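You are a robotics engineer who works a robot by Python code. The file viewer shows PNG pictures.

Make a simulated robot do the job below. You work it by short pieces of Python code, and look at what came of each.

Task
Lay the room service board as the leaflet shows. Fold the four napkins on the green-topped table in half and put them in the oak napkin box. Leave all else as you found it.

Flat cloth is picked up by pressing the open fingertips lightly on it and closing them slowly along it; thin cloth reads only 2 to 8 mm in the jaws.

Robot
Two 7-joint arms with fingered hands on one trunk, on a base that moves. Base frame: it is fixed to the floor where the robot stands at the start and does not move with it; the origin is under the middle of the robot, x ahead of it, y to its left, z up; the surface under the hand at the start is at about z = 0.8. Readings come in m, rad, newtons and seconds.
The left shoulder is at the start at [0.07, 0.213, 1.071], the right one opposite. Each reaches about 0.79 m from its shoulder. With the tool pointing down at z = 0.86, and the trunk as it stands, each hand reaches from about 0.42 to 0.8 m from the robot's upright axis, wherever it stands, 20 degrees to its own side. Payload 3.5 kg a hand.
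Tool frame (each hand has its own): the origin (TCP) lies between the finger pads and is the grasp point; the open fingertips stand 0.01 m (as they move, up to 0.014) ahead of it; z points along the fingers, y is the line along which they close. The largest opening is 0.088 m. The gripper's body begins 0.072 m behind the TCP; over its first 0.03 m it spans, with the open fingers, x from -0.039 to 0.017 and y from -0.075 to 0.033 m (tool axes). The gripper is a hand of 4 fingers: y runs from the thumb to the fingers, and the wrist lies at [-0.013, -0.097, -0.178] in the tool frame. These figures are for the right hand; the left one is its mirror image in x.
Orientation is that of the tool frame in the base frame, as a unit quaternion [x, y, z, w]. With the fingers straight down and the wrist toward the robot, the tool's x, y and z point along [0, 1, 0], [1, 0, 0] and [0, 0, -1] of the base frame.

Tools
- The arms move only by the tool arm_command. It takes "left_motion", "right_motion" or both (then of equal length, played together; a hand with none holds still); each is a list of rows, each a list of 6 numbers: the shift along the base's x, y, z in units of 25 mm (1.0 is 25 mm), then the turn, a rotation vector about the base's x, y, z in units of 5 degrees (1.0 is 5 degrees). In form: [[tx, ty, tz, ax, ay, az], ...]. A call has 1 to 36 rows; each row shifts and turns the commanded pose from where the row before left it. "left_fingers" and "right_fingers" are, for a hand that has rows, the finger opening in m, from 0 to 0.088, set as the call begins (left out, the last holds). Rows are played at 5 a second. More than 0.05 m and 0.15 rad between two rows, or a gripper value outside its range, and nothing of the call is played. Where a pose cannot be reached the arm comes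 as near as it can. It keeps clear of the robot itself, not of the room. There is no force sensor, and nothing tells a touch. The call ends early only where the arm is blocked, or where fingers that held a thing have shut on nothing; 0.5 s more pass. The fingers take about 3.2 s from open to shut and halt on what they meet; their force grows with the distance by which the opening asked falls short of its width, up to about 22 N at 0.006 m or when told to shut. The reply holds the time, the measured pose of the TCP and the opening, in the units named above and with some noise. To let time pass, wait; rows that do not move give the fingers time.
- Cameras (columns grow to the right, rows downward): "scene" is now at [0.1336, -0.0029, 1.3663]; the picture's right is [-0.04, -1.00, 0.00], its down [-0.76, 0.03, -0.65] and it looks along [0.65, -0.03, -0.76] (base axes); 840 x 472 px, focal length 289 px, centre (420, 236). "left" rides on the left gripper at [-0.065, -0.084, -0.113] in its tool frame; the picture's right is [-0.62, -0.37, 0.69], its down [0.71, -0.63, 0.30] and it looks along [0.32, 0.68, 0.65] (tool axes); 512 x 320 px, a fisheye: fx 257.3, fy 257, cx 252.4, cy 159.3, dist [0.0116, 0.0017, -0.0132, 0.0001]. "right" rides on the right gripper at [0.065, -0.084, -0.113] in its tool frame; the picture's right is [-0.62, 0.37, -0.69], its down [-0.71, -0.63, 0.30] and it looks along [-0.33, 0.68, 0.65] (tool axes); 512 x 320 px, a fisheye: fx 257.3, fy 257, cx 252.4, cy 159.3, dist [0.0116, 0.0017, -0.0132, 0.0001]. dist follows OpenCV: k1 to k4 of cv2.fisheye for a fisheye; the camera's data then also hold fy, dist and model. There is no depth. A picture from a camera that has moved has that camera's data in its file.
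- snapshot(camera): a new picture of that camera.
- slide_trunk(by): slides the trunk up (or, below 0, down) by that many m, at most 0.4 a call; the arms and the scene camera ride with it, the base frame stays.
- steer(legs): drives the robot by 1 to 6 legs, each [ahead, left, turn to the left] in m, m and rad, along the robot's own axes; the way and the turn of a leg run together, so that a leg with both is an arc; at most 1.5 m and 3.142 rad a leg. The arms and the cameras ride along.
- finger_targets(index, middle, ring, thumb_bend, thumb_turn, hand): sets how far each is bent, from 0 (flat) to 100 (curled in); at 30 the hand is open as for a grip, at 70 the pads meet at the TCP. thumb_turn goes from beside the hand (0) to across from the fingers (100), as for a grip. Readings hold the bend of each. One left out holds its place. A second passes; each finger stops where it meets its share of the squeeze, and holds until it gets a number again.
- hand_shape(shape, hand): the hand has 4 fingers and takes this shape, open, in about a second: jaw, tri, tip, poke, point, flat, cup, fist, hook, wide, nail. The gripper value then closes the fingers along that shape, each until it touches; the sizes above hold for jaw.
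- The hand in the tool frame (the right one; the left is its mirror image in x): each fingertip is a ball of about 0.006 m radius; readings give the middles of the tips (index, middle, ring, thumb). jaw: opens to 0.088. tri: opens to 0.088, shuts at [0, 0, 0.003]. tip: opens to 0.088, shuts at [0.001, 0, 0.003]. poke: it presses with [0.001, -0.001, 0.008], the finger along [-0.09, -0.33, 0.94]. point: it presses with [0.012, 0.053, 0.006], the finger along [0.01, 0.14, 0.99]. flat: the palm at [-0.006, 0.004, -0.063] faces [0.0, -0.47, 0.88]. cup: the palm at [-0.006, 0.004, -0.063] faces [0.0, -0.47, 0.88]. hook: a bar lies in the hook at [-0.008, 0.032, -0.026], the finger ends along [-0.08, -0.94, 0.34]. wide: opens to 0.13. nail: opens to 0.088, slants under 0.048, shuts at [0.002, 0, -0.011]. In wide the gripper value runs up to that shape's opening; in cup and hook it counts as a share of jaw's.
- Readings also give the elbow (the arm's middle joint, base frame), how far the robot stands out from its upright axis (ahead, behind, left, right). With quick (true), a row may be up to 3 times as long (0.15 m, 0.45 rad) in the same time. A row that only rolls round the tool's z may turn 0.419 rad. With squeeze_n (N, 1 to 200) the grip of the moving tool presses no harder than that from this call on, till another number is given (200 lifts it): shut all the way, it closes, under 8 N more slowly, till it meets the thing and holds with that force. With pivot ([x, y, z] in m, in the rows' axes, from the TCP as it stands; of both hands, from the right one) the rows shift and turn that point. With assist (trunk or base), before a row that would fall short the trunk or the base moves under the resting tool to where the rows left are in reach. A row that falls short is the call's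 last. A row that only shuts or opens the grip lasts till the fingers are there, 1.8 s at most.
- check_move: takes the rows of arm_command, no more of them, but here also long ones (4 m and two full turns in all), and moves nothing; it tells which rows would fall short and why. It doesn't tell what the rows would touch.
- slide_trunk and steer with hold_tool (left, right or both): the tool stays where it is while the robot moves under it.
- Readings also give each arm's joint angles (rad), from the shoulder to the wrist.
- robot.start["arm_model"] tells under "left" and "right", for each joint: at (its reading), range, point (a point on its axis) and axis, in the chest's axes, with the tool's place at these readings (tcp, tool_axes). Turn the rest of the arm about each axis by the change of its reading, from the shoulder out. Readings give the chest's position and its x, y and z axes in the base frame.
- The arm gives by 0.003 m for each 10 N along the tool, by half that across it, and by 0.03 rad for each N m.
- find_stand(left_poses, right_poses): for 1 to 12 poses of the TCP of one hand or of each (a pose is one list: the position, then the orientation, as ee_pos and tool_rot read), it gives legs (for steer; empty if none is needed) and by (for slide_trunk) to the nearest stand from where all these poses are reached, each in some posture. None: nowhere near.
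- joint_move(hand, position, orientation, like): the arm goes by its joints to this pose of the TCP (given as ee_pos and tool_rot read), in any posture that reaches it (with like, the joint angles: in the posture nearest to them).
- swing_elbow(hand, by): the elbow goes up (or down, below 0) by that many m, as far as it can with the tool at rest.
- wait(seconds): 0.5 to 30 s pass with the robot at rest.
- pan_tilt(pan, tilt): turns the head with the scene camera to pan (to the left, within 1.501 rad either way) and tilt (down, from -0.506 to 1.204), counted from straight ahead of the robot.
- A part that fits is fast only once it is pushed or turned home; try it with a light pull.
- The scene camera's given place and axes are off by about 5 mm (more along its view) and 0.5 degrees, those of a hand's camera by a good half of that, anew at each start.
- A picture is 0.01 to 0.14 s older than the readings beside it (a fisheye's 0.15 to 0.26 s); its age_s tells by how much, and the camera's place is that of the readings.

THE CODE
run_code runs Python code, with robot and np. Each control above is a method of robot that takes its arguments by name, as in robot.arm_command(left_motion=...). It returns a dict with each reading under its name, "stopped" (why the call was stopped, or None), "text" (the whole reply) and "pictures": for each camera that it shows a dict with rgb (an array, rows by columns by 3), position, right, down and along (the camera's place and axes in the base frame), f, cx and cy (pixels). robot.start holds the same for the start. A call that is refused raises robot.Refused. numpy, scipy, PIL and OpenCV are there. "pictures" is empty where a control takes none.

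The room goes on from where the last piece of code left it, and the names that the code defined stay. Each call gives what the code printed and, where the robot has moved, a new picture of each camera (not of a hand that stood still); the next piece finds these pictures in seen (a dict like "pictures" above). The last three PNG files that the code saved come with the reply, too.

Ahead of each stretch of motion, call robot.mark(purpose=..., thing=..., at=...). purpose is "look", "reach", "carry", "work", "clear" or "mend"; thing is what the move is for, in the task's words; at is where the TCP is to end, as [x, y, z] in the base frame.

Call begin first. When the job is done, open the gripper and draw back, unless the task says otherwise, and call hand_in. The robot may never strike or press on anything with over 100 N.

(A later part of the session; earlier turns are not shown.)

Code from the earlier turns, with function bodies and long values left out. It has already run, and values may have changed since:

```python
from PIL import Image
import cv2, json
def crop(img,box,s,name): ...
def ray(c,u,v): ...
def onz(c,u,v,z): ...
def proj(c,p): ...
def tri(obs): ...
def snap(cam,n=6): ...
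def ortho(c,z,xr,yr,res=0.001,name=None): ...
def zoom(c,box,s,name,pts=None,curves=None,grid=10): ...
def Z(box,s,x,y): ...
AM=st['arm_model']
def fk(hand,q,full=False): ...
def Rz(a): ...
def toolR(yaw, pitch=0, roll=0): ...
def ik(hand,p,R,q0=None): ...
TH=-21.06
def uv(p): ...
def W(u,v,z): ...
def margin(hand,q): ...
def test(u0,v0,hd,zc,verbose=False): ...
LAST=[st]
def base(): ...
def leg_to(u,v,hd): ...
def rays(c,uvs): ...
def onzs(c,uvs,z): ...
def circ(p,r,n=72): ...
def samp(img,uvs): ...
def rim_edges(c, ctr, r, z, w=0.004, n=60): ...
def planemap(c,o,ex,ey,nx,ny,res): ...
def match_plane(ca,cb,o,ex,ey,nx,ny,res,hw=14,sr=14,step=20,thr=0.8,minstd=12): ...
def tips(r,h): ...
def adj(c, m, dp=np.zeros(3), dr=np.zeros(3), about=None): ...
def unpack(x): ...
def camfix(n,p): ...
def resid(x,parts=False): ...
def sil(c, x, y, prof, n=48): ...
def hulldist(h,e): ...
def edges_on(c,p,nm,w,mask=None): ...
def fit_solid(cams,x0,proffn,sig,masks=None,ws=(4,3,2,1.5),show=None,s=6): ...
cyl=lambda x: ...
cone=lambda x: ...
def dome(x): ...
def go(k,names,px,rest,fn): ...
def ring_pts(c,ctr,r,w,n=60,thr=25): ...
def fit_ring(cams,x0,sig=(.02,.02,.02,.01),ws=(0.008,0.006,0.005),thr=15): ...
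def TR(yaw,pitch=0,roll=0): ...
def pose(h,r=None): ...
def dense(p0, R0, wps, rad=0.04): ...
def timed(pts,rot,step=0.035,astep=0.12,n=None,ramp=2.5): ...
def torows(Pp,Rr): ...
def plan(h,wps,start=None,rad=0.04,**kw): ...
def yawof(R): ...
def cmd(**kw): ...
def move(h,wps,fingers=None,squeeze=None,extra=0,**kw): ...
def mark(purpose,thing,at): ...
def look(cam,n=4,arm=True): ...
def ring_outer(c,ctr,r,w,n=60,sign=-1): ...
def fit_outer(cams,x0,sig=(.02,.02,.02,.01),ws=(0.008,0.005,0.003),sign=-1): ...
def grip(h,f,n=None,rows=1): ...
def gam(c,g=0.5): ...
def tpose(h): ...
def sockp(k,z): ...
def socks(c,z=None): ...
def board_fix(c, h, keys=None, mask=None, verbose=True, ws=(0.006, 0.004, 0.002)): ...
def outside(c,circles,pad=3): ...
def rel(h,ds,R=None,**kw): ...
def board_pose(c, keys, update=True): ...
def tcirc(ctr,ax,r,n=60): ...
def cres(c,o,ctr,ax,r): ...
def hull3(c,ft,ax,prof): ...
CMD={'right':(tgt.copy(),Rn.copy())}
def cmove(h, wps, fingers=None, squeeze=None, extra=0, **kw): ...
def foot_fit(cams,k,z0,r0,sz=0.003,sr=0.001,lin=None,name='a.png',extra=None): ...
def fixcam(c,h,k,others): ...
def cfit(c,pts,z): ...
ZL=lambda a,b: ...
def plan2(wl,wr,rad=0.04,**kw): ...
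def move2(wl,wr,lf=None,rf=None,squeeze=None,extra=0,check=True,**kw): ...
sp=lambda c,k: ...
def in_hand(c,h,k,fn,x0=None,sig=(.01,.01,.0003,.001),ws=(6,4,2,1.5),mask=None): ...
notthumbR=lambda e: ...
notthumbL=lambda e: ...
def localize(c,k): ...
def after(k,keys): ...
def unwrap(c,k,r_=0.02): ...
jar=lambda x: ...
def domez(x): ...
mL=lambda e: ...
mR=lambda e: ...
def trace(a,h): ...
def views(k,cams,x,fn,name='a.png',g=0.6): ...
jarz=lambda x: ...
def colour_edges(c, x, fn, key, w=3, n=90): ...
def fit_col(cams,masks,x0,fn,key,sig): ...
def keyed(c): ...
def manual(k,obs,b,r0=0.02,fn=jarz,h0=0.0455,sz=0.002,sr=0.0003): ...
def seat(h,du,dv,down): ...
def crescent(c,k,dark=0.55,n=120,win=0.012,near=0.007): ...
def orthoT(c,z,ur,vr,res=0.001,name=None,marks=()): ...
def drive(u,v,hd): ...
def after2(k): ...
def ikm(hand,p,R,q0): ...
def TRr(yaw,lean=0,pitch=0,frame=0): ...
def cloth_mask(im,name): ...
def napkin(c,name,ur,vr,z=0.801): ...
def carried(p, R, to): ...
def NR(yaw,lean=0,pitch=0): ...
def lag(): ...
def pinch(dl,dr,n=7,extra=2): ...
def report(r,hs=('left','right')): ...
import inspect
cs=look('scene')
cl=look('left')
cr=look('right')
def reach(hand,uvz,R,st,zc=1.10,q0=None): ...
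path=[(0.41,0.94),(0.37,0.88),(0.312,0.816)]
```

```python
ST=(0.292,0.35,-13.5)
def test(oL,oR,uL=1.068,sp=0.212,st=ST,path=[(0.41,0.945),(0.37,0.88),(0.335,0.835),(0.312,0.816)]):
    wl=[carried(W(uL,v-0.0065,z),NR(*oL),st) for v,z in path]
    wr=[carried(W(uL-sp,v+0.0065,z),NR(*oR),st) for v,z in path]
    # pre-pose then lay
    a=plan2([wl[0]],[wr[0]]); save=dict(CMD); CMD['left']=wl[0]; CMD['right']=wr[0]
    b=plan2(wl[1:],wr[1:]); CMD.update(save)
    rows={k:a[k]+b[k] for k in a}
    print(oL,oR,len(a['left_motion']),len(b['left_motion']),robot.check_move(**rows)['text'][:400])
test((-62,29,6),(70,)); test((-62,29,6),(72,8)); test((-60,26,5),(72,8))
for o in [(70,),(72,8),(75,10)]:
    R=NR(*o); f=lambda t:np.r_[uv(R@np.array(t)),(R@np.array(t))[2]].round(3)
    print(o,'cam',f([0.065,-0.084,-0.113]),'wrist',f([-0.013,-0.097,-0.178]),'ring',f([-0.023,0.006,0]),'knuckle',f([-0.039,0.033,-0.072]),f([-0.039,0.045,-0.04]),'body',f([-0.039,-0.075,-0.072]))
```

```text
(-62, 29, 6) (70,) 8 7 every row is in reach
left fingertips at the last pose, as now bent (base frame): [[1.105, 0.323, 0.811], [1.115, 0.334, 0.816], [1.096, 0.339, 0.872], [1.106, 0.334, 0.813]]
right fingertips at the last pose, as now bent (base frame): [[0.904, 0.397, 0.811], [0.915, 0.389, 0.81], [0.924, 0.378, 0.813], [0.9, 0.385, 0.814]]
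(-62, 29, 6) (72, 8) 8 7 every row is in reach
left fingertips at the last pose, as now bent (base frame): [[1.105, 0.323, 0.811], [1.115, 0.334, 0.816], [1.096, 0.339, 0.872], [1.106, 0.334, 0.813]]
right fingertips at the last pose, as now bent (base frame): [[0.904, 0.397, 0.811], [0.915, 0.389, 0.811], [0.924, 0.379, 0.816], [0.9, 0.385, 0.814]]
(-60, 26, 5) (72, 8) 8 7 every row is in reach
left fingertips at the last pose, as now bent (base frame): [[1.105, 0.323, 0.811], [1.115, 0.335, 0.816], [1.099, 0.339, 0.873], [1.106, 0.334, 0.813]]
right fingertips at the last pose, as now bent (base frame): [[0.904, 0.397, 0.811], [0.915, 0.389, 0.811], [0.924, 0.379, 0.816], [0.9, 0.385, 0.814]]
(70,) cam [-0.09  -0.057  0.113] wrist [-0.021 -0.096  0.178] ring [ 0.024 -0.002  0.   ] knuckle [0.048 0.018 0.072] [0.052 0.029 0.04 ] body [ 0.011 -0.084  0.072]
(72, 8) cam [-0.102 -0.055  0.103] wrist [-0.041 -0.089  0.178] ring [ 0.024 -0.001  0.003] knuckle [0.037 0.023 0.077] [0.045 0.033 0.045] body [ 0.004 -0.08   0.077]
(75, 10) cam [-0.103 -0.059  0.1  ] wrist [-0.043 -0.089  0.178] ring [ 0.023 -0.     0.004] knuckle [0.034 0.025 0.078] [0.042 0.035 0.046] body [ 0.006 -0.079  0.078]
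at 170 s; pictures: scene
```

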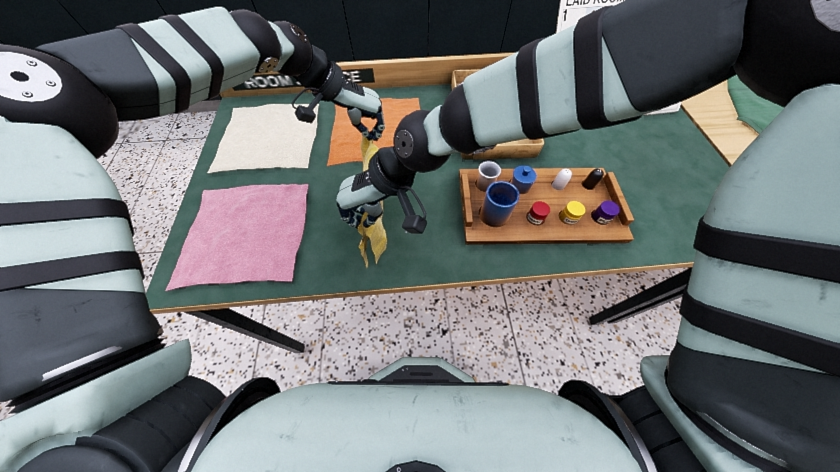

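```python
def camclear(oL,oR,sp=0.212,dv=0.013):
    RL,RR=NR(*oL),NR(*oR); pl=W(sp,-dv,0)
    c=pl+RL@(np.array([-0.065,-0.084,-0.113])-0.015*np.array([0.32,0.68,0.65]))
    t=RR.T@c; lo=np.array([-0.039,-0.075,-0.11]);hi=np.array([0.02,0.05,0])
    return np.linalg.norm(t-np.clip(t,lo,hi)), np.r_[uv(c-pl),c[2]].round(3)
for oL in [(-62,29,6),(-70,30,6),(-75,32,6),(-80,34,5),(-80,36,3),(-85,38,0),(-75,30,12),(-80,30,15),(-70,26,12)]:
    e=[reach('left',(1.068,v-0.0065,z),NR(*oL),ST) for v,z in path]
    print(oL,'err %.2f el %.2f'%(max(x[1] for x in e),min(x[0][3] for x in e)),np.round(e[-1][0],2),[round(camclear(oL,oR)[0],3) for oR in [(70,),(72,8),(80,12)]],camclear(oL,(70,))[1])
for oR in [(72,8),(80,12),(80,16),(85,12)]:
    e=[reach('right',(0.856,v+0.0065,z),NR(*oR),ST) for v,z in path]; print(oR,max(x[1] for x in e),np.round(e[0][0],2),np.round(e[-1][0],2))
print(np.array(AM['left']['range']))
```

```text
(-62, 29, 6) err 0.00 el 0.52 [ 1.54  0.09  0.72  0.52  0.18 -0.22 -1.51] [np.float64(0.009), np.float64(0.018), np.float64(0.027)] [-0.154  0.033  0.063]
(-70, 30, 6) err 0.00 el 0.46 [ 1.51  0.11  0.74  0.46  0.09 -0.34 -1.63] [np.float64(0.011), np.float64(0.018), np.float64(0.027)] [-0.149  0.053  0.061]
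(-75, 32, 6) err 0.00 el 0.45 [ 1.5   0.12  0.75  0.45  0.04 -0.37 -1.71] [np.float64(0.022), np.float64(0.025), np.float64(0.03)] [-0.146  0.065  0.057]
(-80, 34, 5) err 0.00 el 0.40 [ 1.47  0.12  0.76  0.4   0.   -0.44 -1.79] [np.float64(0.033), np.float64(0.035), np.float64(0.038)] [-0.142  0.076  0.054]
(-80, 36, 3) err 0.00 el 0.47 [ 1.51  0.13  0.72  0.47  0.01 -0.37 -1.8 ] [np.float64(0.03), np.float64(0.032), np.float64(0.035)] [-0.144  0.073  0.053]
(-85, 38, 0) err 0.00 el 0.40 [ 1.49  0.11  0.7   0.4  -0.   -0.45 -1.87] [np.float64(0.041), np.float64(0.042), np.float64(0.044)] [-0.138  0.082  0.054]
(-75, 30, 12) err 0.00 el 0.45 [ 1.46  0.18  0.85  0.45 -0.03 -0.39 -1.73] [np.float64(0.028), np.float64(0.029), np.float64(0.032)] [-0.145  0.072  0.05 ]
(-80, 30, 15) err 0.16 el 0.29 [ 1.38  0.16  1.05  0.29 -0.   -0.55 -1.93] [np.float64(0.044), np.float64(0.045), np.float64(0.045)] [-0.139  0.087  0.045]
(-70, 26, 12) err 0.00 el 0.41 [ 1.46  0.15  0.84  0.41  0.02 -0.4  -1.64] [np.float64(0.019), np.float64(0.023), np.float64(0.029)] [-0.147  0.062  0.058]
(72, 8) 0.00022618877861515298 [ 2.09 -0.36  0.61  0.99 -0.11 -0.61 -0.93] [ 1.88 -0.18  0.47  1.13 -0.18 -0.42 -1.18]
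(80, 12) 6.025816653091359e-05 [ 2.09 -0.36  0.57  0.99 -0.2  -0.62 -1.04] [ 1.87 -0.18  0.46  1.12 -0.24 -0.44 -1.32]
(80, 16) 0.0003309705223074494 [ 2.14 -0.36  0.57  1.08 -0.18 -0.51 -1.07] [ 1.91 -0.2   0.41  1.2  -0.28 -0.33 -1.32]
(85, 12) 0.00024043227293419389 [ 2.05 -0.36  0.57  0.92 -0.24 -0.69 -1.1 ] [ 1.84 -0.18  0.46  1.06 -0.26 -0.52 -1.38]
[[-1.1519  2.9671]
 [-0.4014  2.5656]
 [-2.5656  2.5656]
 [ 0.0349  2.5133]
 [-1.4661  1.4661]
 [-2.0071  2.0071]
 [-3.002   3.002 ]]
at 170 s; pictures: none, as the robot has not moved
```

```python
OL=(-78,33,5); OR=(80,12); UL=1.068; SP=0.211
test(OL,OR,sp=SP)
pl=W(UL,0.41-0.0065,0.945); pr=W(UL-SP,0.41+0.0065,0.945)
wl=carried(pl,NR(*OL),ST); wr=carried(pr,NR(*OR),ST)
print(uv(wl[0]),uv(wr[0]))
mark('carry','yellow napkin',wl[0])
r=move2([wl],[wr],step=0.025,astep=0.08,ramp=3)
print(r['left_finger_gap'],r['right_finger_gap'])
```

```text
(-78, 33, 5) (80, 12) 8 7 every row is in reach
left fingertips at the last pose, as now bent (base frame): [[1.102, 0.324, 0.811], [1.115, 0.332, 0.817], [1.094, 0.341, 0.872], [1.106, 0.334, 0.813]]
right fingertips at the last pose, as now bent (base frame): [[0.903, 0.397, 0.81], [0.915, 0.391, 0.812], [0.925, 0.383, 0.818], [0.901, 0.385, 0.814]]
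[0.8997 0.8033] [0.6891 0.7841]
t 173.3 stopped None
left uvz [0.9007 0.8036 0.9436] yaw -69.5 tilt 33.4 gap 0.0 q [1.93, 0.482, 0.709, 0.962, 0.117, -0.417, -1.826]
right uvz [0.6891 0.7836 0.944 ] yaw 88.8 tilt 12.0 gap 0.0103 q [2.126, -0.358, 0.555, 1.028, -0.23, -0.6, -1.014]
0.0 0.0103
at 173 s; pictures: scene, right, left
```

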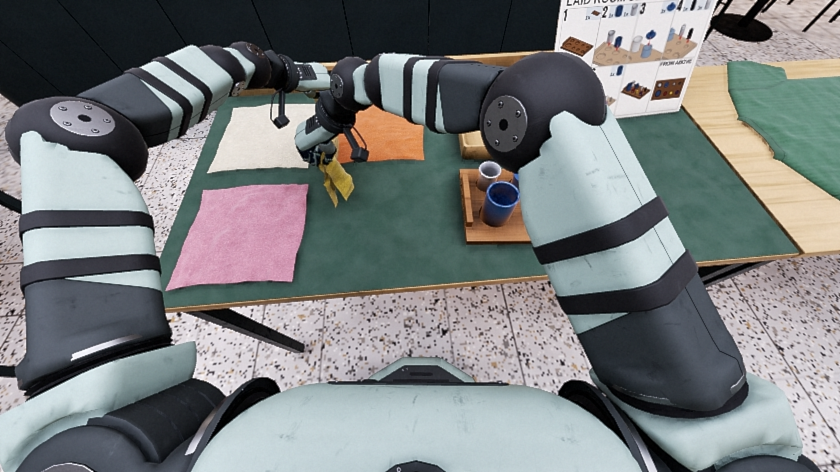

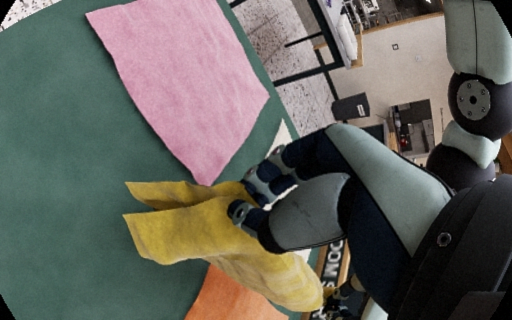

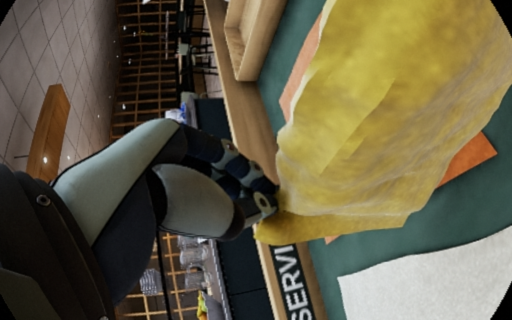

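```python
cs=look('scene'); cl=look('left'); cr=look('right')
zoom(cs,(280,120,400,230),8,'s.png'); zoom(cr,(100,150,380,320),4,'r.png'); zoom(cl,(220,100,512,320),4,'l.png')
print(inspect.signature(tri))
```

```text
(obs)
at 174 s; pictures: s.png, r.png, l.png
```

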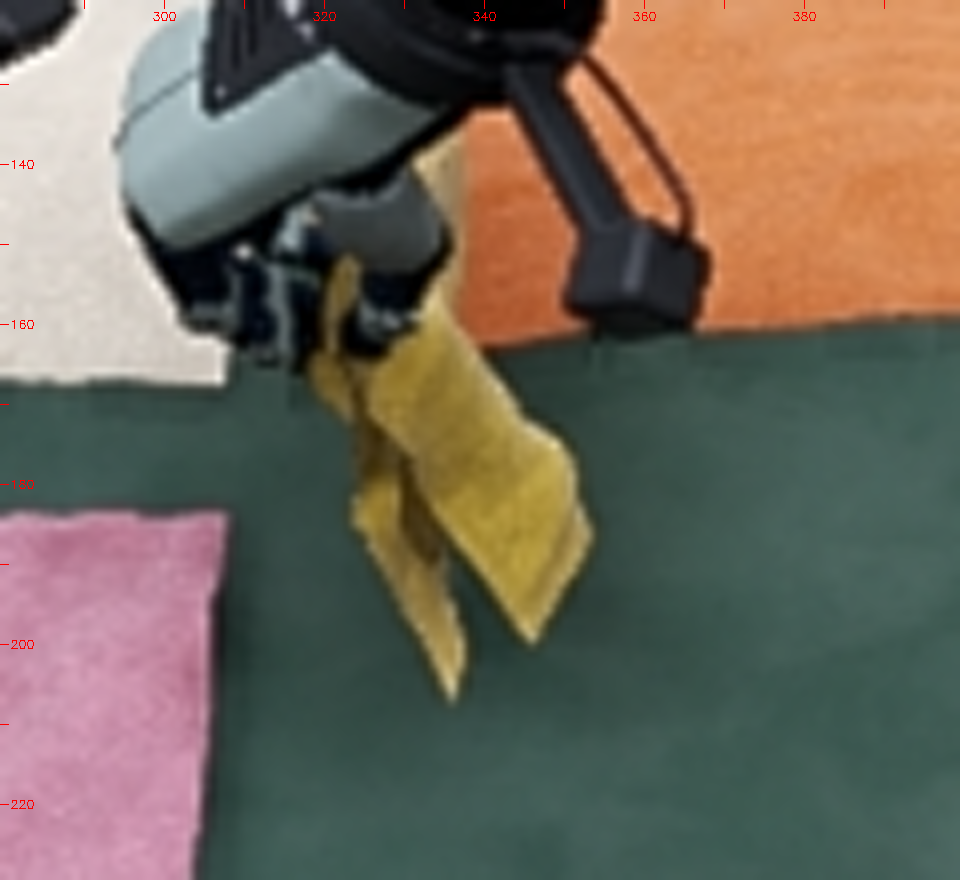

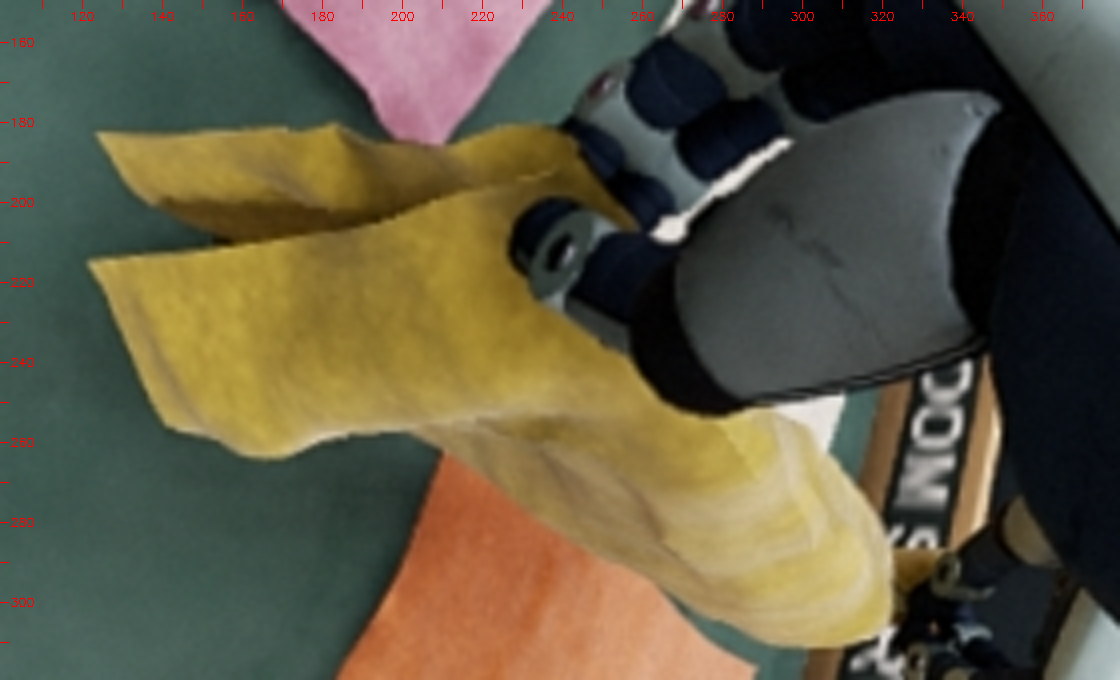

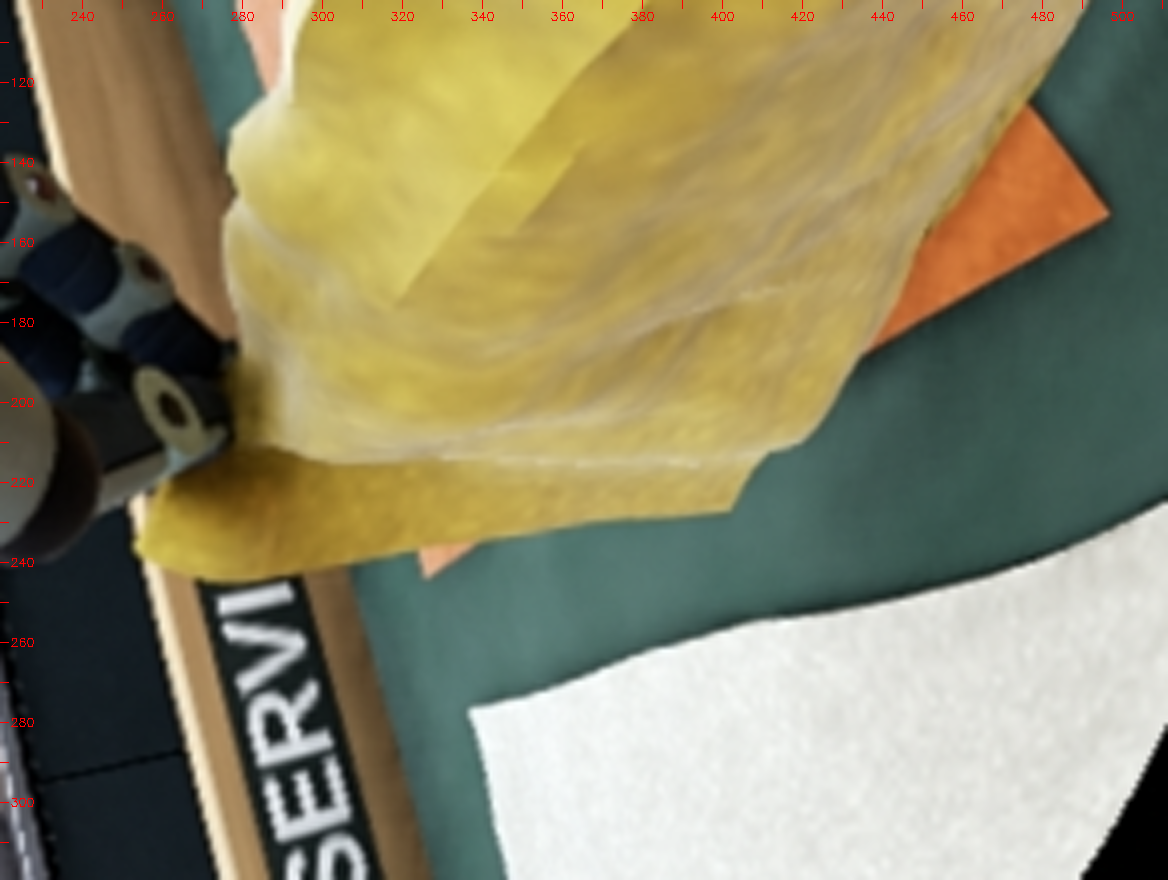

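```python
for a,b in (((335.8,207.3),(123.5,182.5)),((346,200),(121.5,215))):
    o=tri([(cs,a),(cr,b)]) if False else None
try:
    for a,b in (((335.8,207.3),(123.5,182.5)),((346,200),(121.5,215))):
        o=tri([(cs,)+a,(cr,)+b]); print(uv(o[0]),o)
except Exception as e: print(e)
```

```text
[0.6566 0.7863] (array([0.8953, 0.4978, 0.8322]), [np.float64(0.002440317063586987), np.float64(0.002440317063587057)])
[0.6731 0.7635] (array([0.9025, 0.4706, 0.8348]), [np.float64(0.0025237926915437216), np.float64(0.002523792691543629)])
at 174 s; pictures: none, as the robot has not moved
```

```python
ST2=(0.292,0.355,-13.5)
e=[reach('left',(UL,v-0.0065,z),NR(*OL),ST2) for v,z in path]; print([(round(x[1],3),round(x[0][3],2)) for x in e])
mark('carry','yellow napkin',W(UL,0.409,0.945))
r=drive(*ST2)
```

```text
[(np.float64(0.0), np.float64(0.89)), (np.float64(0.0), np.float64(0.79)), (np.float64(0.0), np.float64(0.35))]
leg [ 0.194 -0.25  -0.152] took 4.3 at [0.2789 0.3557] -13.89 None
t 177.6 stopped None
left uvz [1.0595 0.415  0.9438] yaw -78.1 tilt 33.5 gap 0.0 q [1.932, 0.485, 0.709, 0.969, 0.117, -0.415, -1.826]
right uvz [0.8466 0.4273 0.9437] yaw 80.2 tilt 11.9 gap 0.0103 q [2.056, -0.274, 0.822, 1.037, 0.126, -0.607, -1.304]
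at 178 s; pictures: scene, right, left
```

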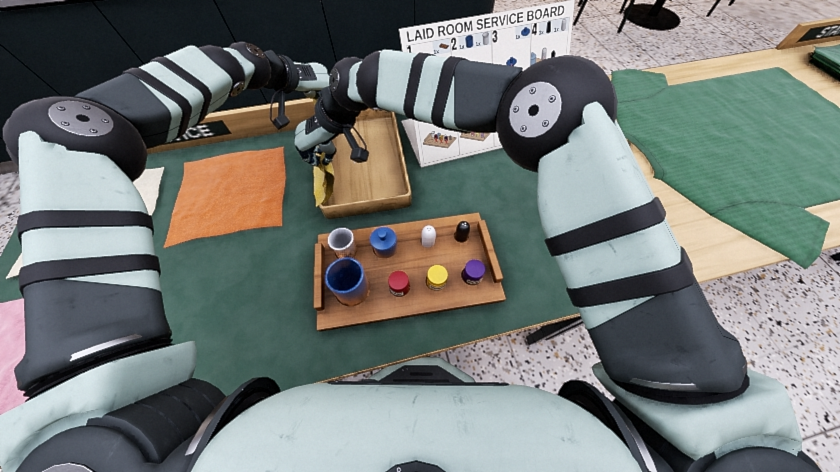

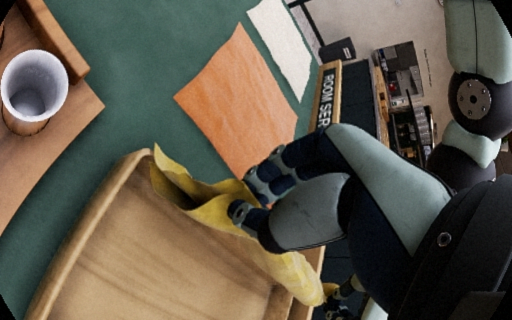

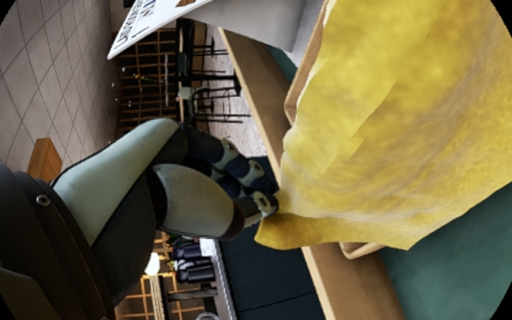

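```python
cs=look('scene'); cl=look('left'); cr=look('right')
orthoT(cs,0.848,(0.72,1.2),(0.15,0.6),0.0005,'o.png')
zoom(cr,(100,110,380,320),4,'r.png'); zoom(cl,(220,20,512,320),3,'l.png')
st=(0.2789,0.3557,-13.89)
for uL in (1.055,1.06,1.065):
  for o in [OL,(-75,35,6),(-75,38,6)]:
    for vf in (0.312,0.32):
        e=reach('left',(uL,vf-0.0065,0.818),NR(*o),st); print(uL,o,vf,round(e[1],2),round(e[0][3],2), round(camclear(o,OR)[0],3))
```

```text
1.055 (-78, 33, 5) 0.312 0.0 0.41 0.035
1.055 (-78, 33, 5) 0.32 0.0 0.47 0.035
1.055 (-75, 35, 6) 0.312 0.0 0.57 0.026
1.055 (-75, 35, 6) 0.32 0.0 0.61 0.026
1.055 (-75, 38, 6) 0.312 0.0 0.66 0.022
1.055 (-75, 38, 6) 0.32 0.0 0.69 0.022
1.06 (-78, 33, 5) 0.312 0.16 0.29 0.035
1.06 (-78, 33, 5) 0.32 0.0 0.29 0.035
1.06 (-75, 35, 6) 0.312 0.0 0.48 0.026
1.06 (-75, 35, 6) 0.32 0.0 0.52 0.026
1.06 (-75, 38, 6) 0.312 0.0 0.58 0.022
1.06 (-75, 38, 6) 0.32 0.0 0.62 0.022
1.065 (-78, 33, 5) 0.312 0.56 0.29 0.035
1.065 (-78, 33, 5) 0.32 0.39 0.29 0.035
1.065 (-75, 35, 6) 0.312 0.0 0.32 0.026
1.065 (-75, 35, 6) 0.32 0.0 0.41 0.026
1.065 (-75, 38, 6) 0.312 0.0 0.49 0.022
1.065 (-75, 38, 6) 0.32 0.0 0.53 0.022
at 178 s; pictures: o.png, r.png, l.png
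```

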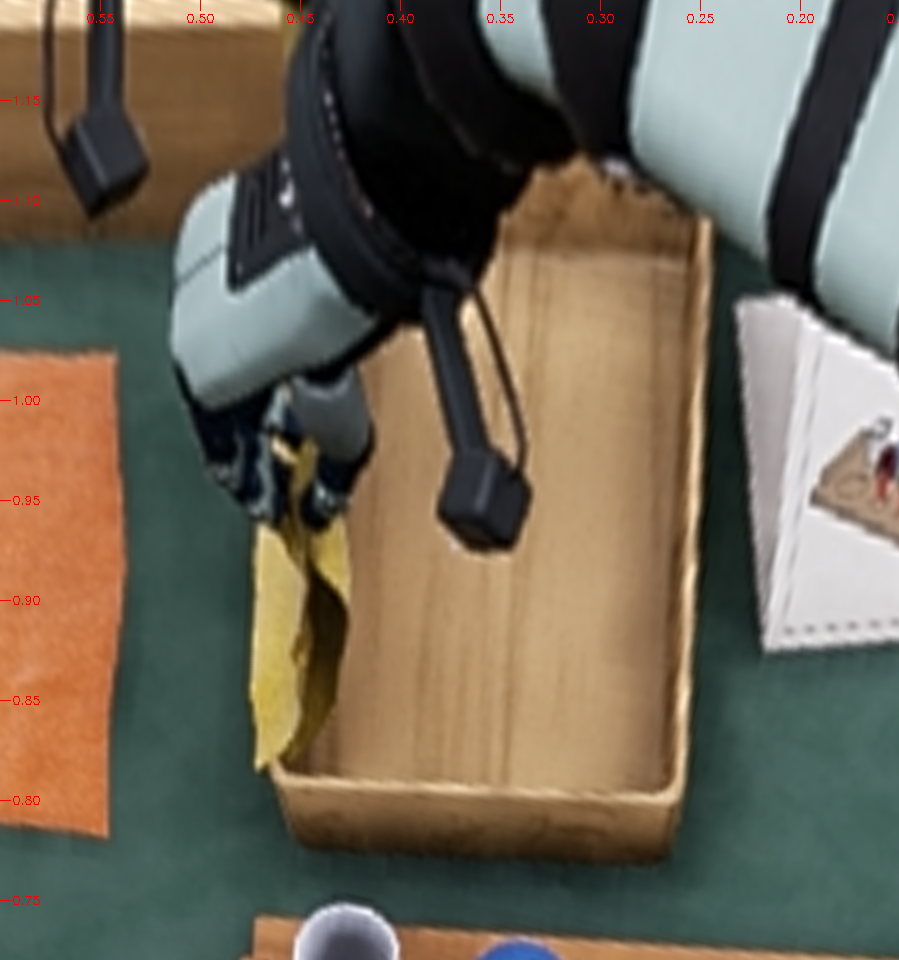

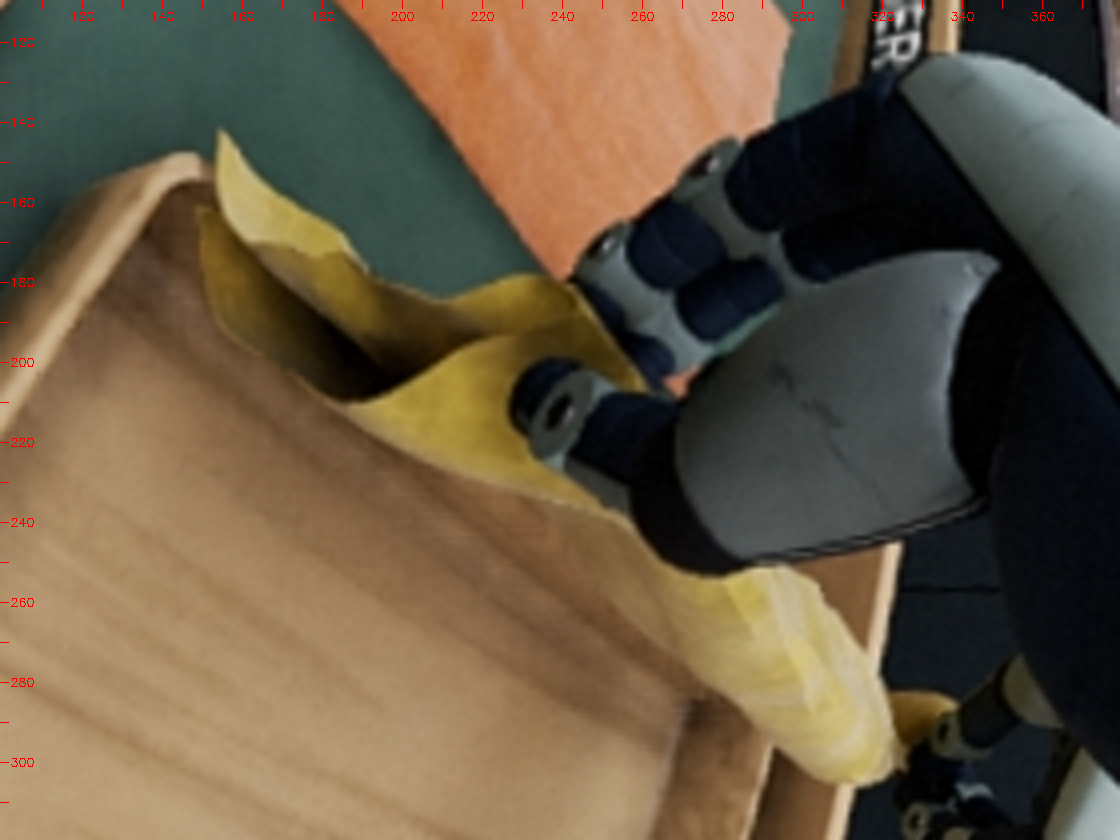

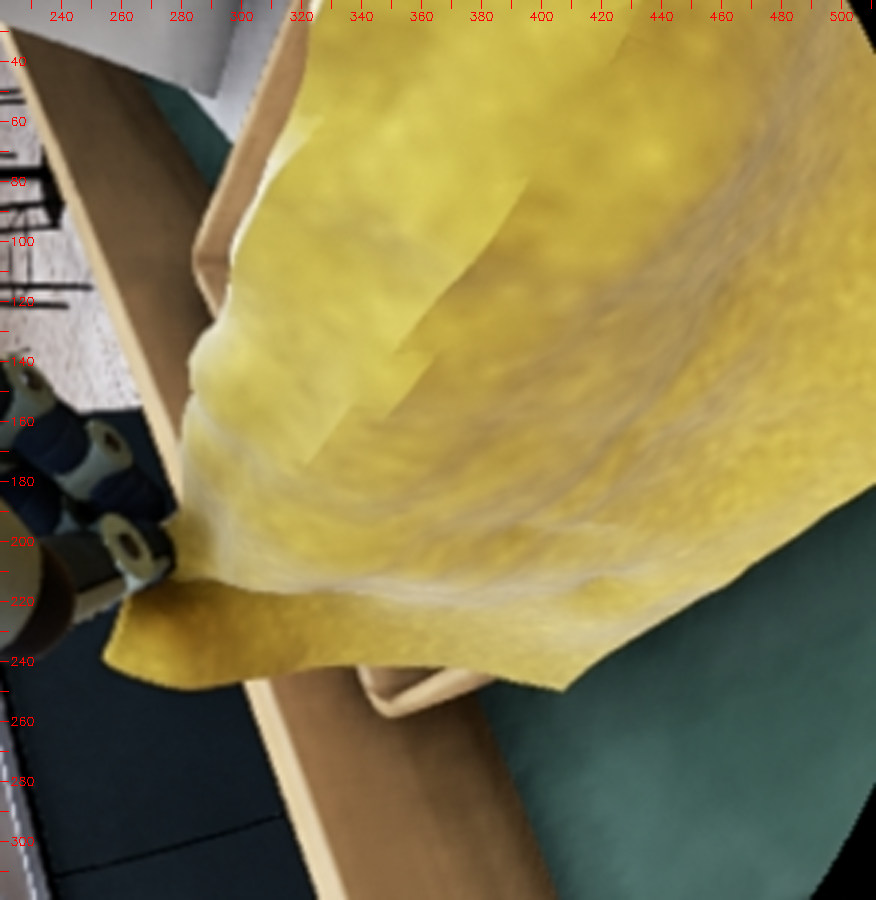

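```python
OL2=(-76,35,6)
def lay(uL,sp,pts,oL,oR,**kw):
    wl=[(W(uL,v-0.0065,z),NR(*oL) if i==len(pts)-1 else None) for i,(v,z) in enumerate(pts)]
    wr=[(W(uL-sp,v+0.0065,z),NR(*oR) if i==len(pts)-1 else None) for i,(v,z) in enumerate(pts)]
    return wl,wr
wl,wr=lay(1.061,0.211,[(0.377,0.884),(0.338,0.838),(0.311,0.821)],OL2,OR)
mark('carry','yellow napkin',wl[-1][0])
r=move2(wl,wr,step=0.016,ramp=2.5); lag()
```

```text
t 181.1 stopped None
left uvz [1.0601 0.3039 0.8212] yaw -75.8 tilt 35.6 gap 0.0 q [1.576, 0.168, 0.737, 0.646, 0.035, -0.225, -1.733]
right uvz [0.8503 0.3168 0.821 ] yaw 80.2 tilt 11.9 gap 0.0103 q [1.857, -0.077, 0.625, 1.162, -0.044, -0.457, -1.499]
left lag mm [-0.9 -0.6  0.2] [[-0.0069, 0.0088, 0.0024], [0.0082, -0.001, 0.0017], [-0.0023, 0.0001, 0.0015]]
right lag mm [ 0.3 -0.7  0. ] [[0.0036, 0.0101, 0.0015], [-0.0096, 0.0107, 0.0029], [0.0009, -0.002, -0.0005]]
at 181 s; pictures: scene, right, left
```

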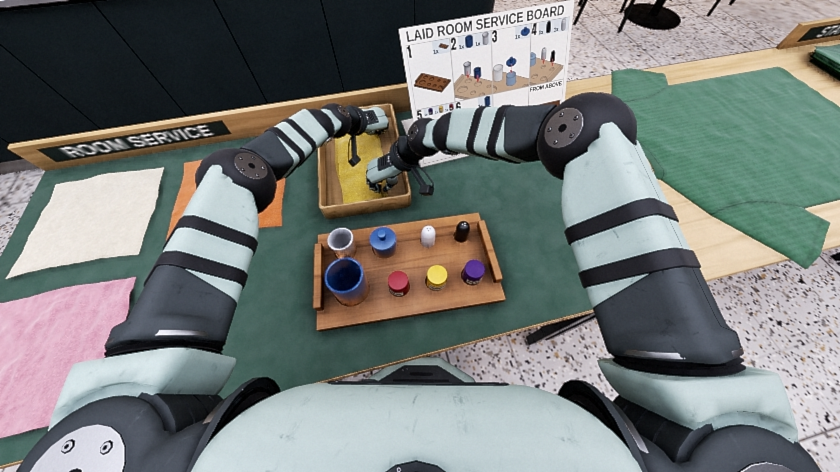

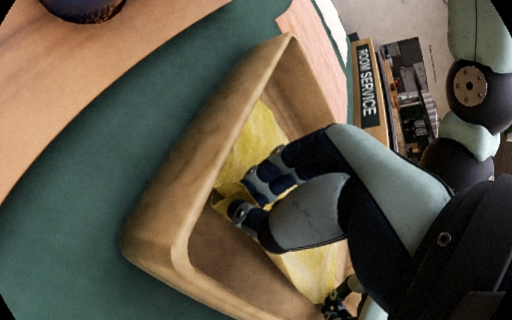

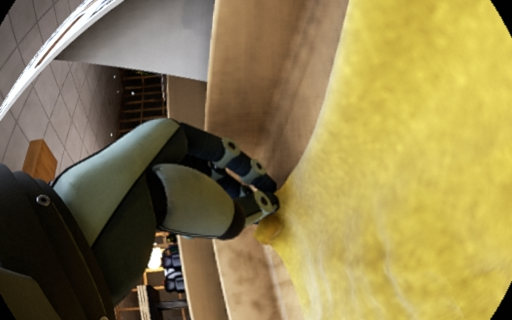

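```python
cs=look('scene'); cl=look('left'); cr=look('right')
orthoT(cs,0.806,(0.76,1.2),(0.2,0.52),0.0005,'o.png')
zoom(cr,(160,60,380,320),4,'r.png'); zoom(cl,(180,0,512,320),3,'l.png')
```

```text
at 181 s; pictures: o.png, r.png, l.png
```

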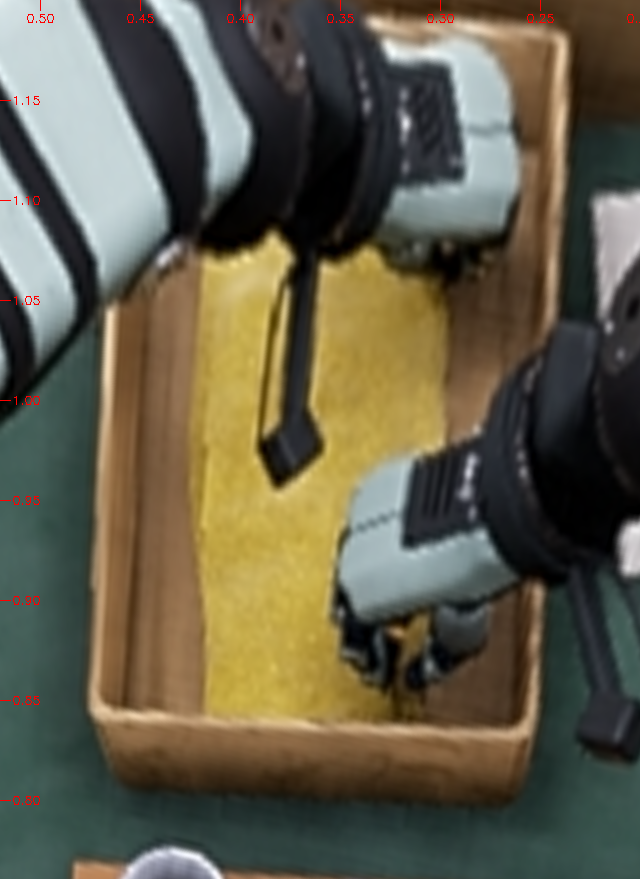

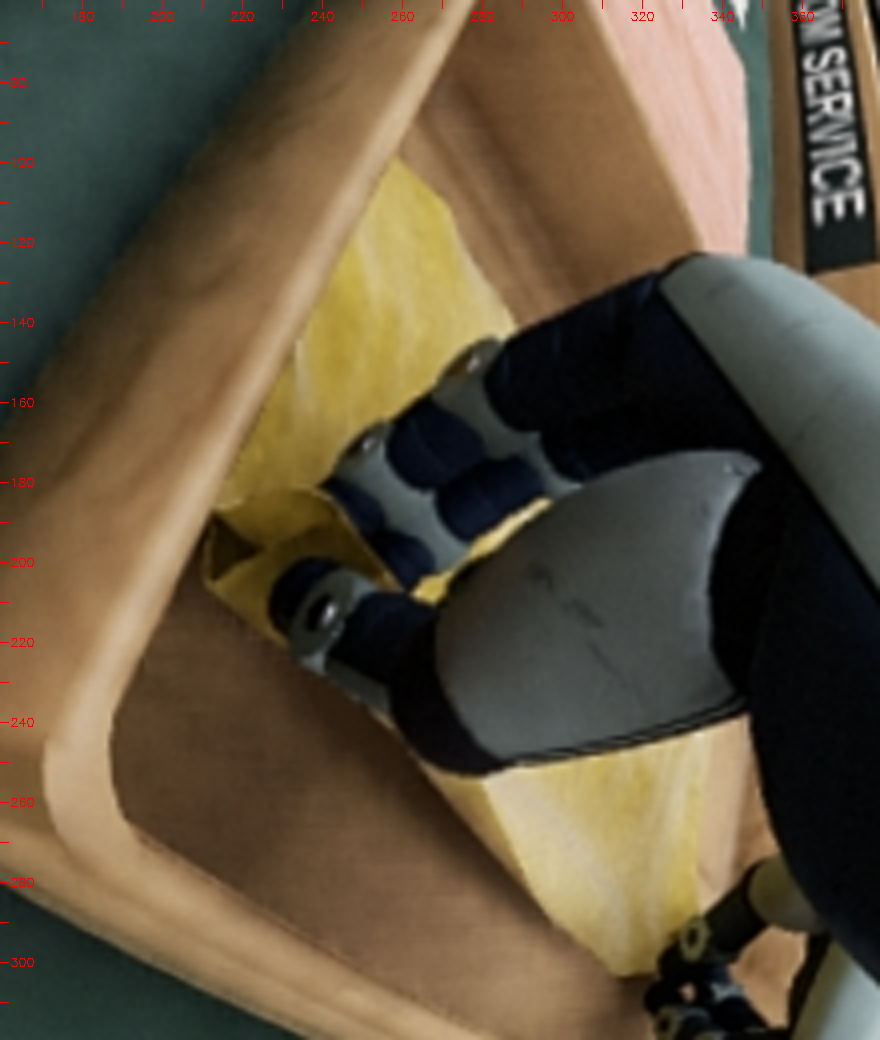

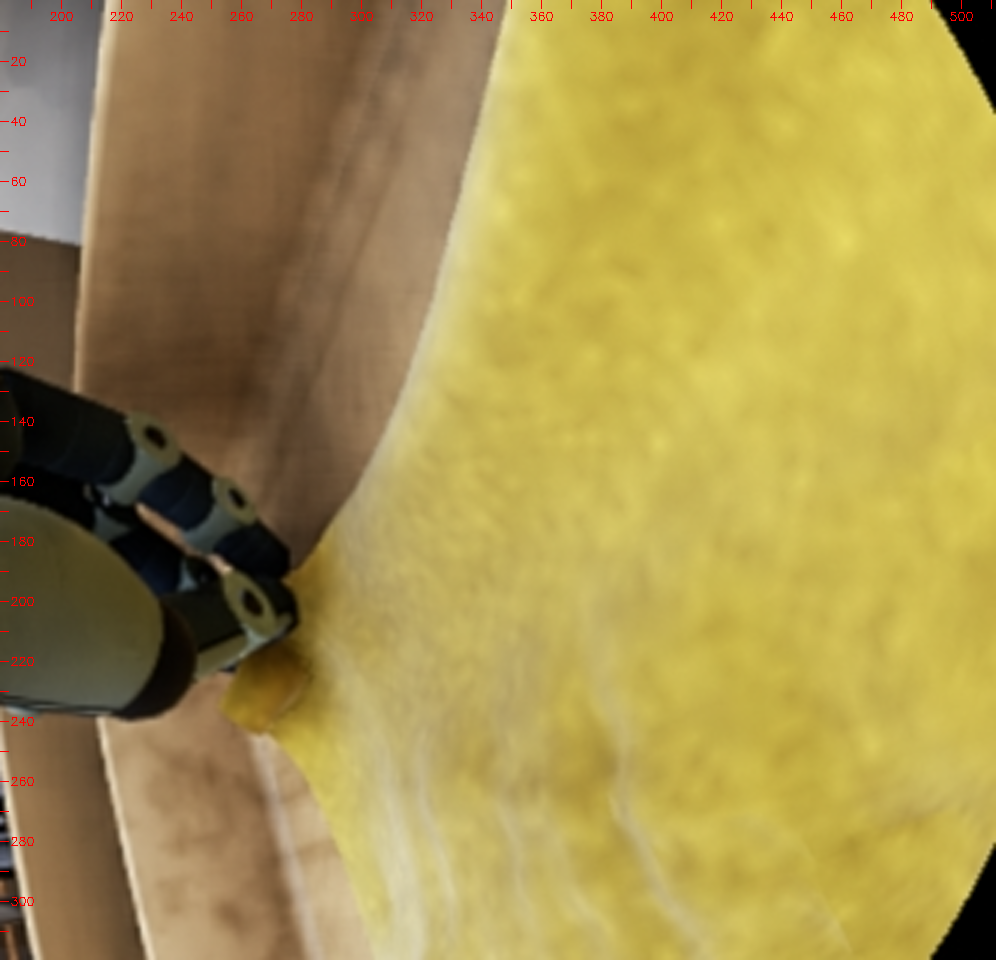

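```python
def release(oL,oR,dvR=-0.010,dvL=-0.003,lf=0.03,rf=0.035,vend=0.405,zend=0.905,uL=1.05,sp=0.211,n0=5,purpose_thing='yellow napkin'):
    a={}
    pL,RL=CMD['left']; pR,RR=CMD['right']
    w=np.r_[0.1,0.2,0.25,0.25,0.2]
    first={'left':np.outer(w,W(0,dvL,0.001)),'right':np.outer(w,W(0,dvR,0.001))}
    save=dict(CMD)
    CMD['left']=(pL+W(0,dvL,0.001),RL); CMD['right']=(pR+W(0,dvR,0.001),RR)
    eL=W(uL,vend-0.0065,zend); eR=W(uL-sp,vend+0.0065,zend)
    b=plan2([(CMD['left'][0]+W(-0.003,0,0.07),None,0.03),(eL,NR(*oL))],[(CMD['right'][0]+W(0,-0.003,0.07),None,0.03),(eR,NR(*oR))],step=0.028)
    CMD.update(save)
    for h in ('left','right'):
        a[h+'_motion']=np.hstack([first[h]/0.025,np.zeros((len(w),3))]).tolist()+b[h+'_motion']
    t=robot.check_move(**a)['text']
    if not t.startswith('every row'): print(t); raise Exception('reach')
    mark('clear',purpose_thing,eL)
    r=cmd(left_fingers=lf,right_fingers=rf,**a)
    if not r['stopped']: CMD['left']=(eL,NR(*oL)); CMD['right']=(eR,NR(*oR))
    else:
        for h in ('left','right'): CMD[h]=tpose(h)
    return r
# pinch orientations for the back row
for u0 in (0.28,0.292):
  for o in [(-80,24,5),(-80,28,5),(-80,31,6),(-75,26,5),(-70,22,5)]:
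    e=reach('left',(1.06,0.69,0.806),NR(*o),(u0,0.635,-13)); print(u0,o,round(e[1],2),round(e[0][3],2),[round(camclear(o,oR,0.215,0)[0],3) for oR in [(80,),(72,),(80,5)]])
  for o in [(80,),(72,),(80,5)]:
    e=[reach('right',(0.845,0.693,z),NR(*o),(u0,0.635,-13)) for z in (0.806,0.945)]; print(u0,o,[round(x[1],2) for x in e],e[1][0].round(2))
```

```text
0.28 (-80, 24, 5) 1.01 0.29 [np.float64(0.054), np.float64(0.055), np.float64(0.057)]
0.28 (-80, 28, 5) 0.26 0.29 [np.float64(0.049), np.float64(0.051), np.float64(0.052)]
0.28 (-80, 31, 6) 0.0 0.43 [np.float64(0.046), np.float64(0.049), np.float64(0.049)]
0.28 (-75, 26, 5) 0.05 0.29 [np.float64(0.038), np.float64(0.04), np.float64(0.042)]
0.28 (-70, 22, 5) 0.26 0.29 [np.float64(0.033), np.float64(0.032), np.float64(0.038)]
0.28 (80,) [np.float64(0.44), np.float64(0.0)] [ 1.91 -0.33  0.78  0.69  0.09 -0.96 -1.21]
0.28 (72,) [np.float64(0.0), np.float64(0.0)] [ 1.97 -0.29  0.82  0.83  0.16 -0.81 -1.13]
0.28 (80, 5) [np.float64(0.0), np.float64(0.0)] [ 1.98 -0.29  0.79  0.85  0.1  -0.81 -1.25]
0.292 (-80, 24, 5) 0.1 0.29 [np.float64(0.054), np.float64(0.055), np.float64(0.057)]
0.292 (-80, 28, 5) 0.0 0.54 [np.float64(0.049), np.float64(0.051), np.float64(0.052)]
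0.292 (-80, 31, 6) 0.0 0.66 [np.float64(0.046), np.float64(0.049), np.float64(0.049)]
0.292 (-75, 26, 5) 0.0 0.59 [np.float64(0.038), np.float64(0.04), np.float64(0.042)]
0.292 (-70, 22, 5) 0.0 0.54 [np.float64(0.033), np.float64(0.032), np.float64(0.038)]
0.292 (80,) [np.float64(0.0), np.float64(0.0)] [ 1.96 -0.29  0.81  0.83  0.1  -0.89 -1.21]
0.292 (72,) [np.float64(0.0), np.float64(0.0)] [ 2.01 -0.26  0.84  0.95  0.16 -0.75 -1.13]
0.292 (80, 5) [np.float64(0.0), np.float64(0.0)] [ 2.02 -0.26  0.81  0.96  0.1  -0.75 -1.24]
at 181 s; pictures: none, as the robot has not moved
```

```python
PL=(-75,27,5); PR=(75,3)
r=release(PL,PR,uL=1.045,vend=0.405,zend=0.90)
```

```text
t 185.6 stopped None
left uvz [1.0442 0.3988 0.8999] yaw -75.0 tilt 27.4 gap 0.0296 q [1.859, 0.457, 0.744, 0.969, 0.155, -0.393, -1.758]
right uvz [0.8352 0.4114 0.8993] yaw 75.2 tilt 2.9 gap 0.0344 q [1.965, -0.25, 0.771, 1.035, 0.08, -0.632, -1.19]
at 186 s; pictures: scene, right, left
```

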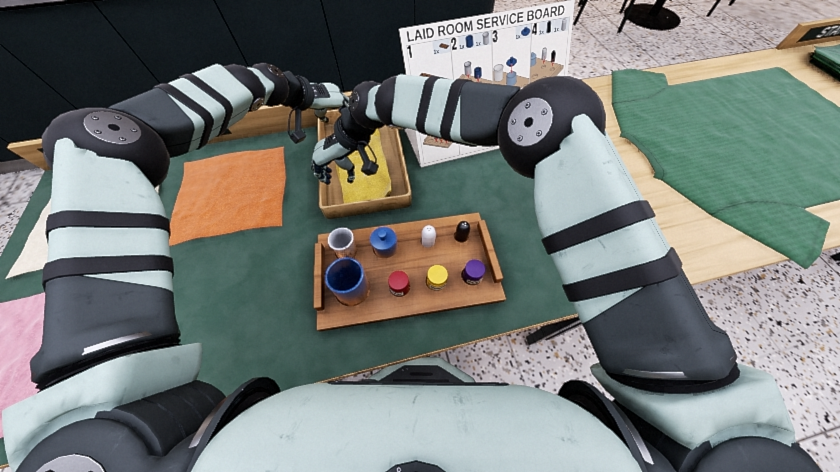

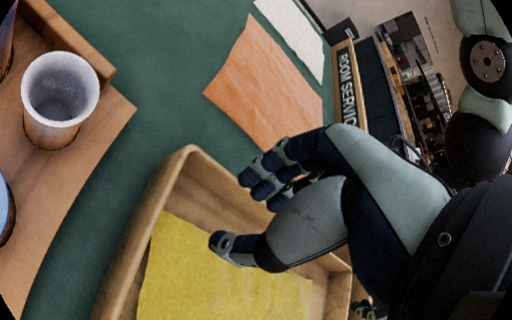

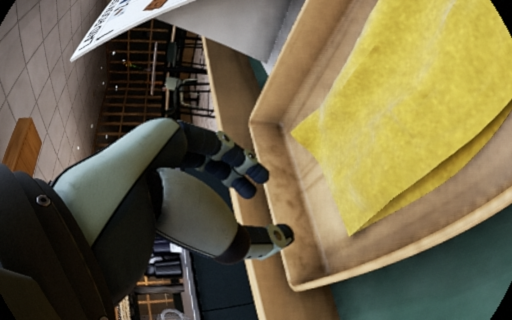

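```python
cs=look('scene'); cl=look('left'); cr=look('right')
a=orthoT(cs,0.806,(0.76,1.16),(0.22,0.5),0.0006)[1]; b=orthoT(cl,0.806,(0.76,1.16),(0.22,0.5),0.0006)[1]; c=orthoT(cr,0.806,(0.76,1.16),(0.22,0.5),0.0006)[1]
Image.fromarray(np.hstack([a,b,c])).save('o.png')
orthoT(cs,0.801,(0.76,1.14),(0.5,0.9),0.0006,'o2.png')
NO=napkin(cs,'orange',(0.78,1.12),(0.52,0.86))
```

```text
orange centre 0.9531 0.6890 slope -0.023 width 0.2542 near 0.8257 far 1.0847 area 0.0654
at 186 s; pictures: o.png, o2.png
```

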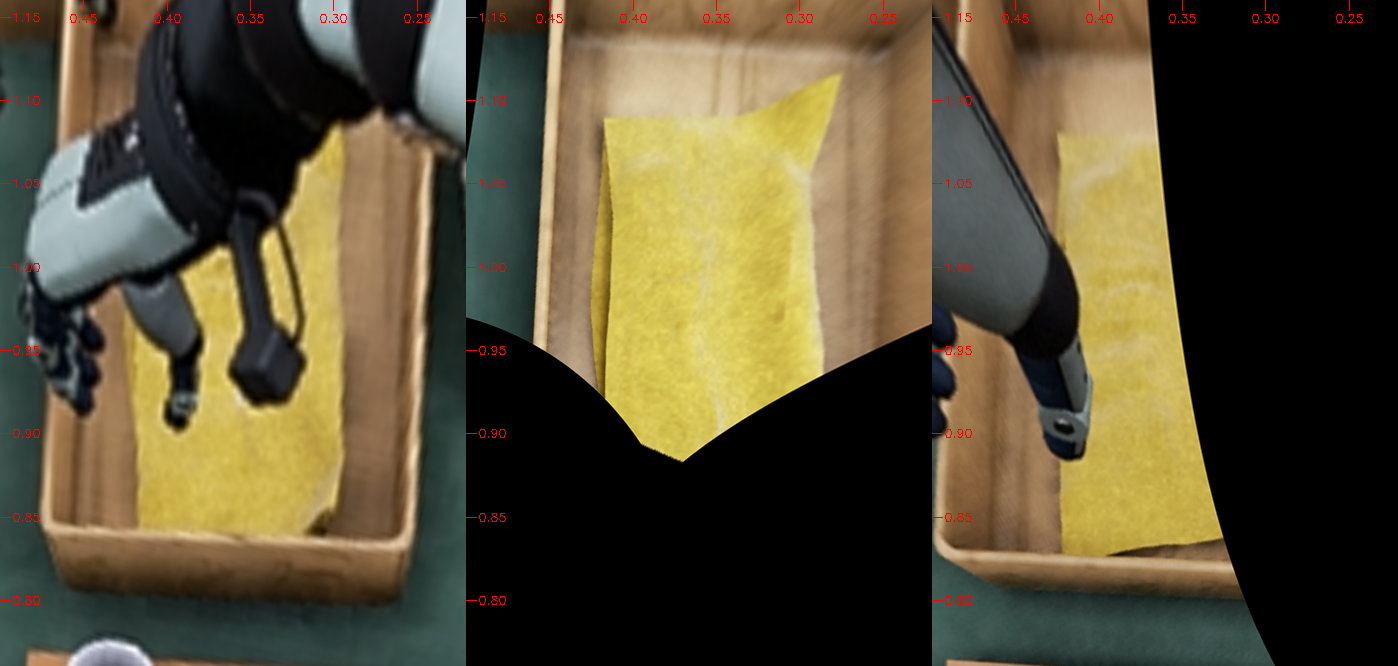

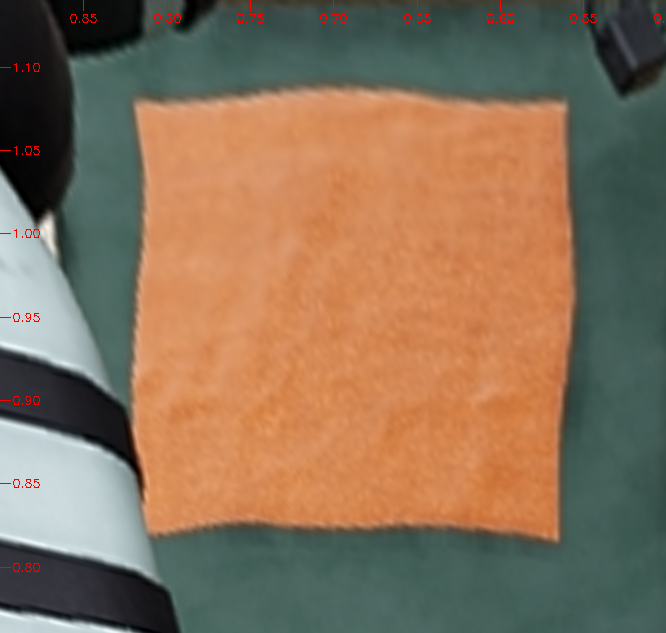

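```python
mark('reach','orange napkin',W(1.055,0.685,0.90))
LAST[0]=robot.hand_shape(shape='jaw',hand='left')
r=drive(0.287,0.637,-13)
```

```text
leg [-0.058  0.275  0.016] took 2.6 at [0.2837 0.6414] -12.69 None
t 189.1 stopped None
left uvz [1.0485 0.6929 0.8993] yaw -74.0 tilt 27.4 gap 0.0817 q [1.857, 0.457, 0.744, 0.965, 0.155, -0.393, -1.758]
right uvz [0.8382 0.7025 0.8994] yaw 76.0 tilt 2.9 gap 0.0344 q [1.967, -0.248, 0.773, 1.038, 0.08, -0.632, -1.19]
at 189 s; pictures: scene, right, left
```

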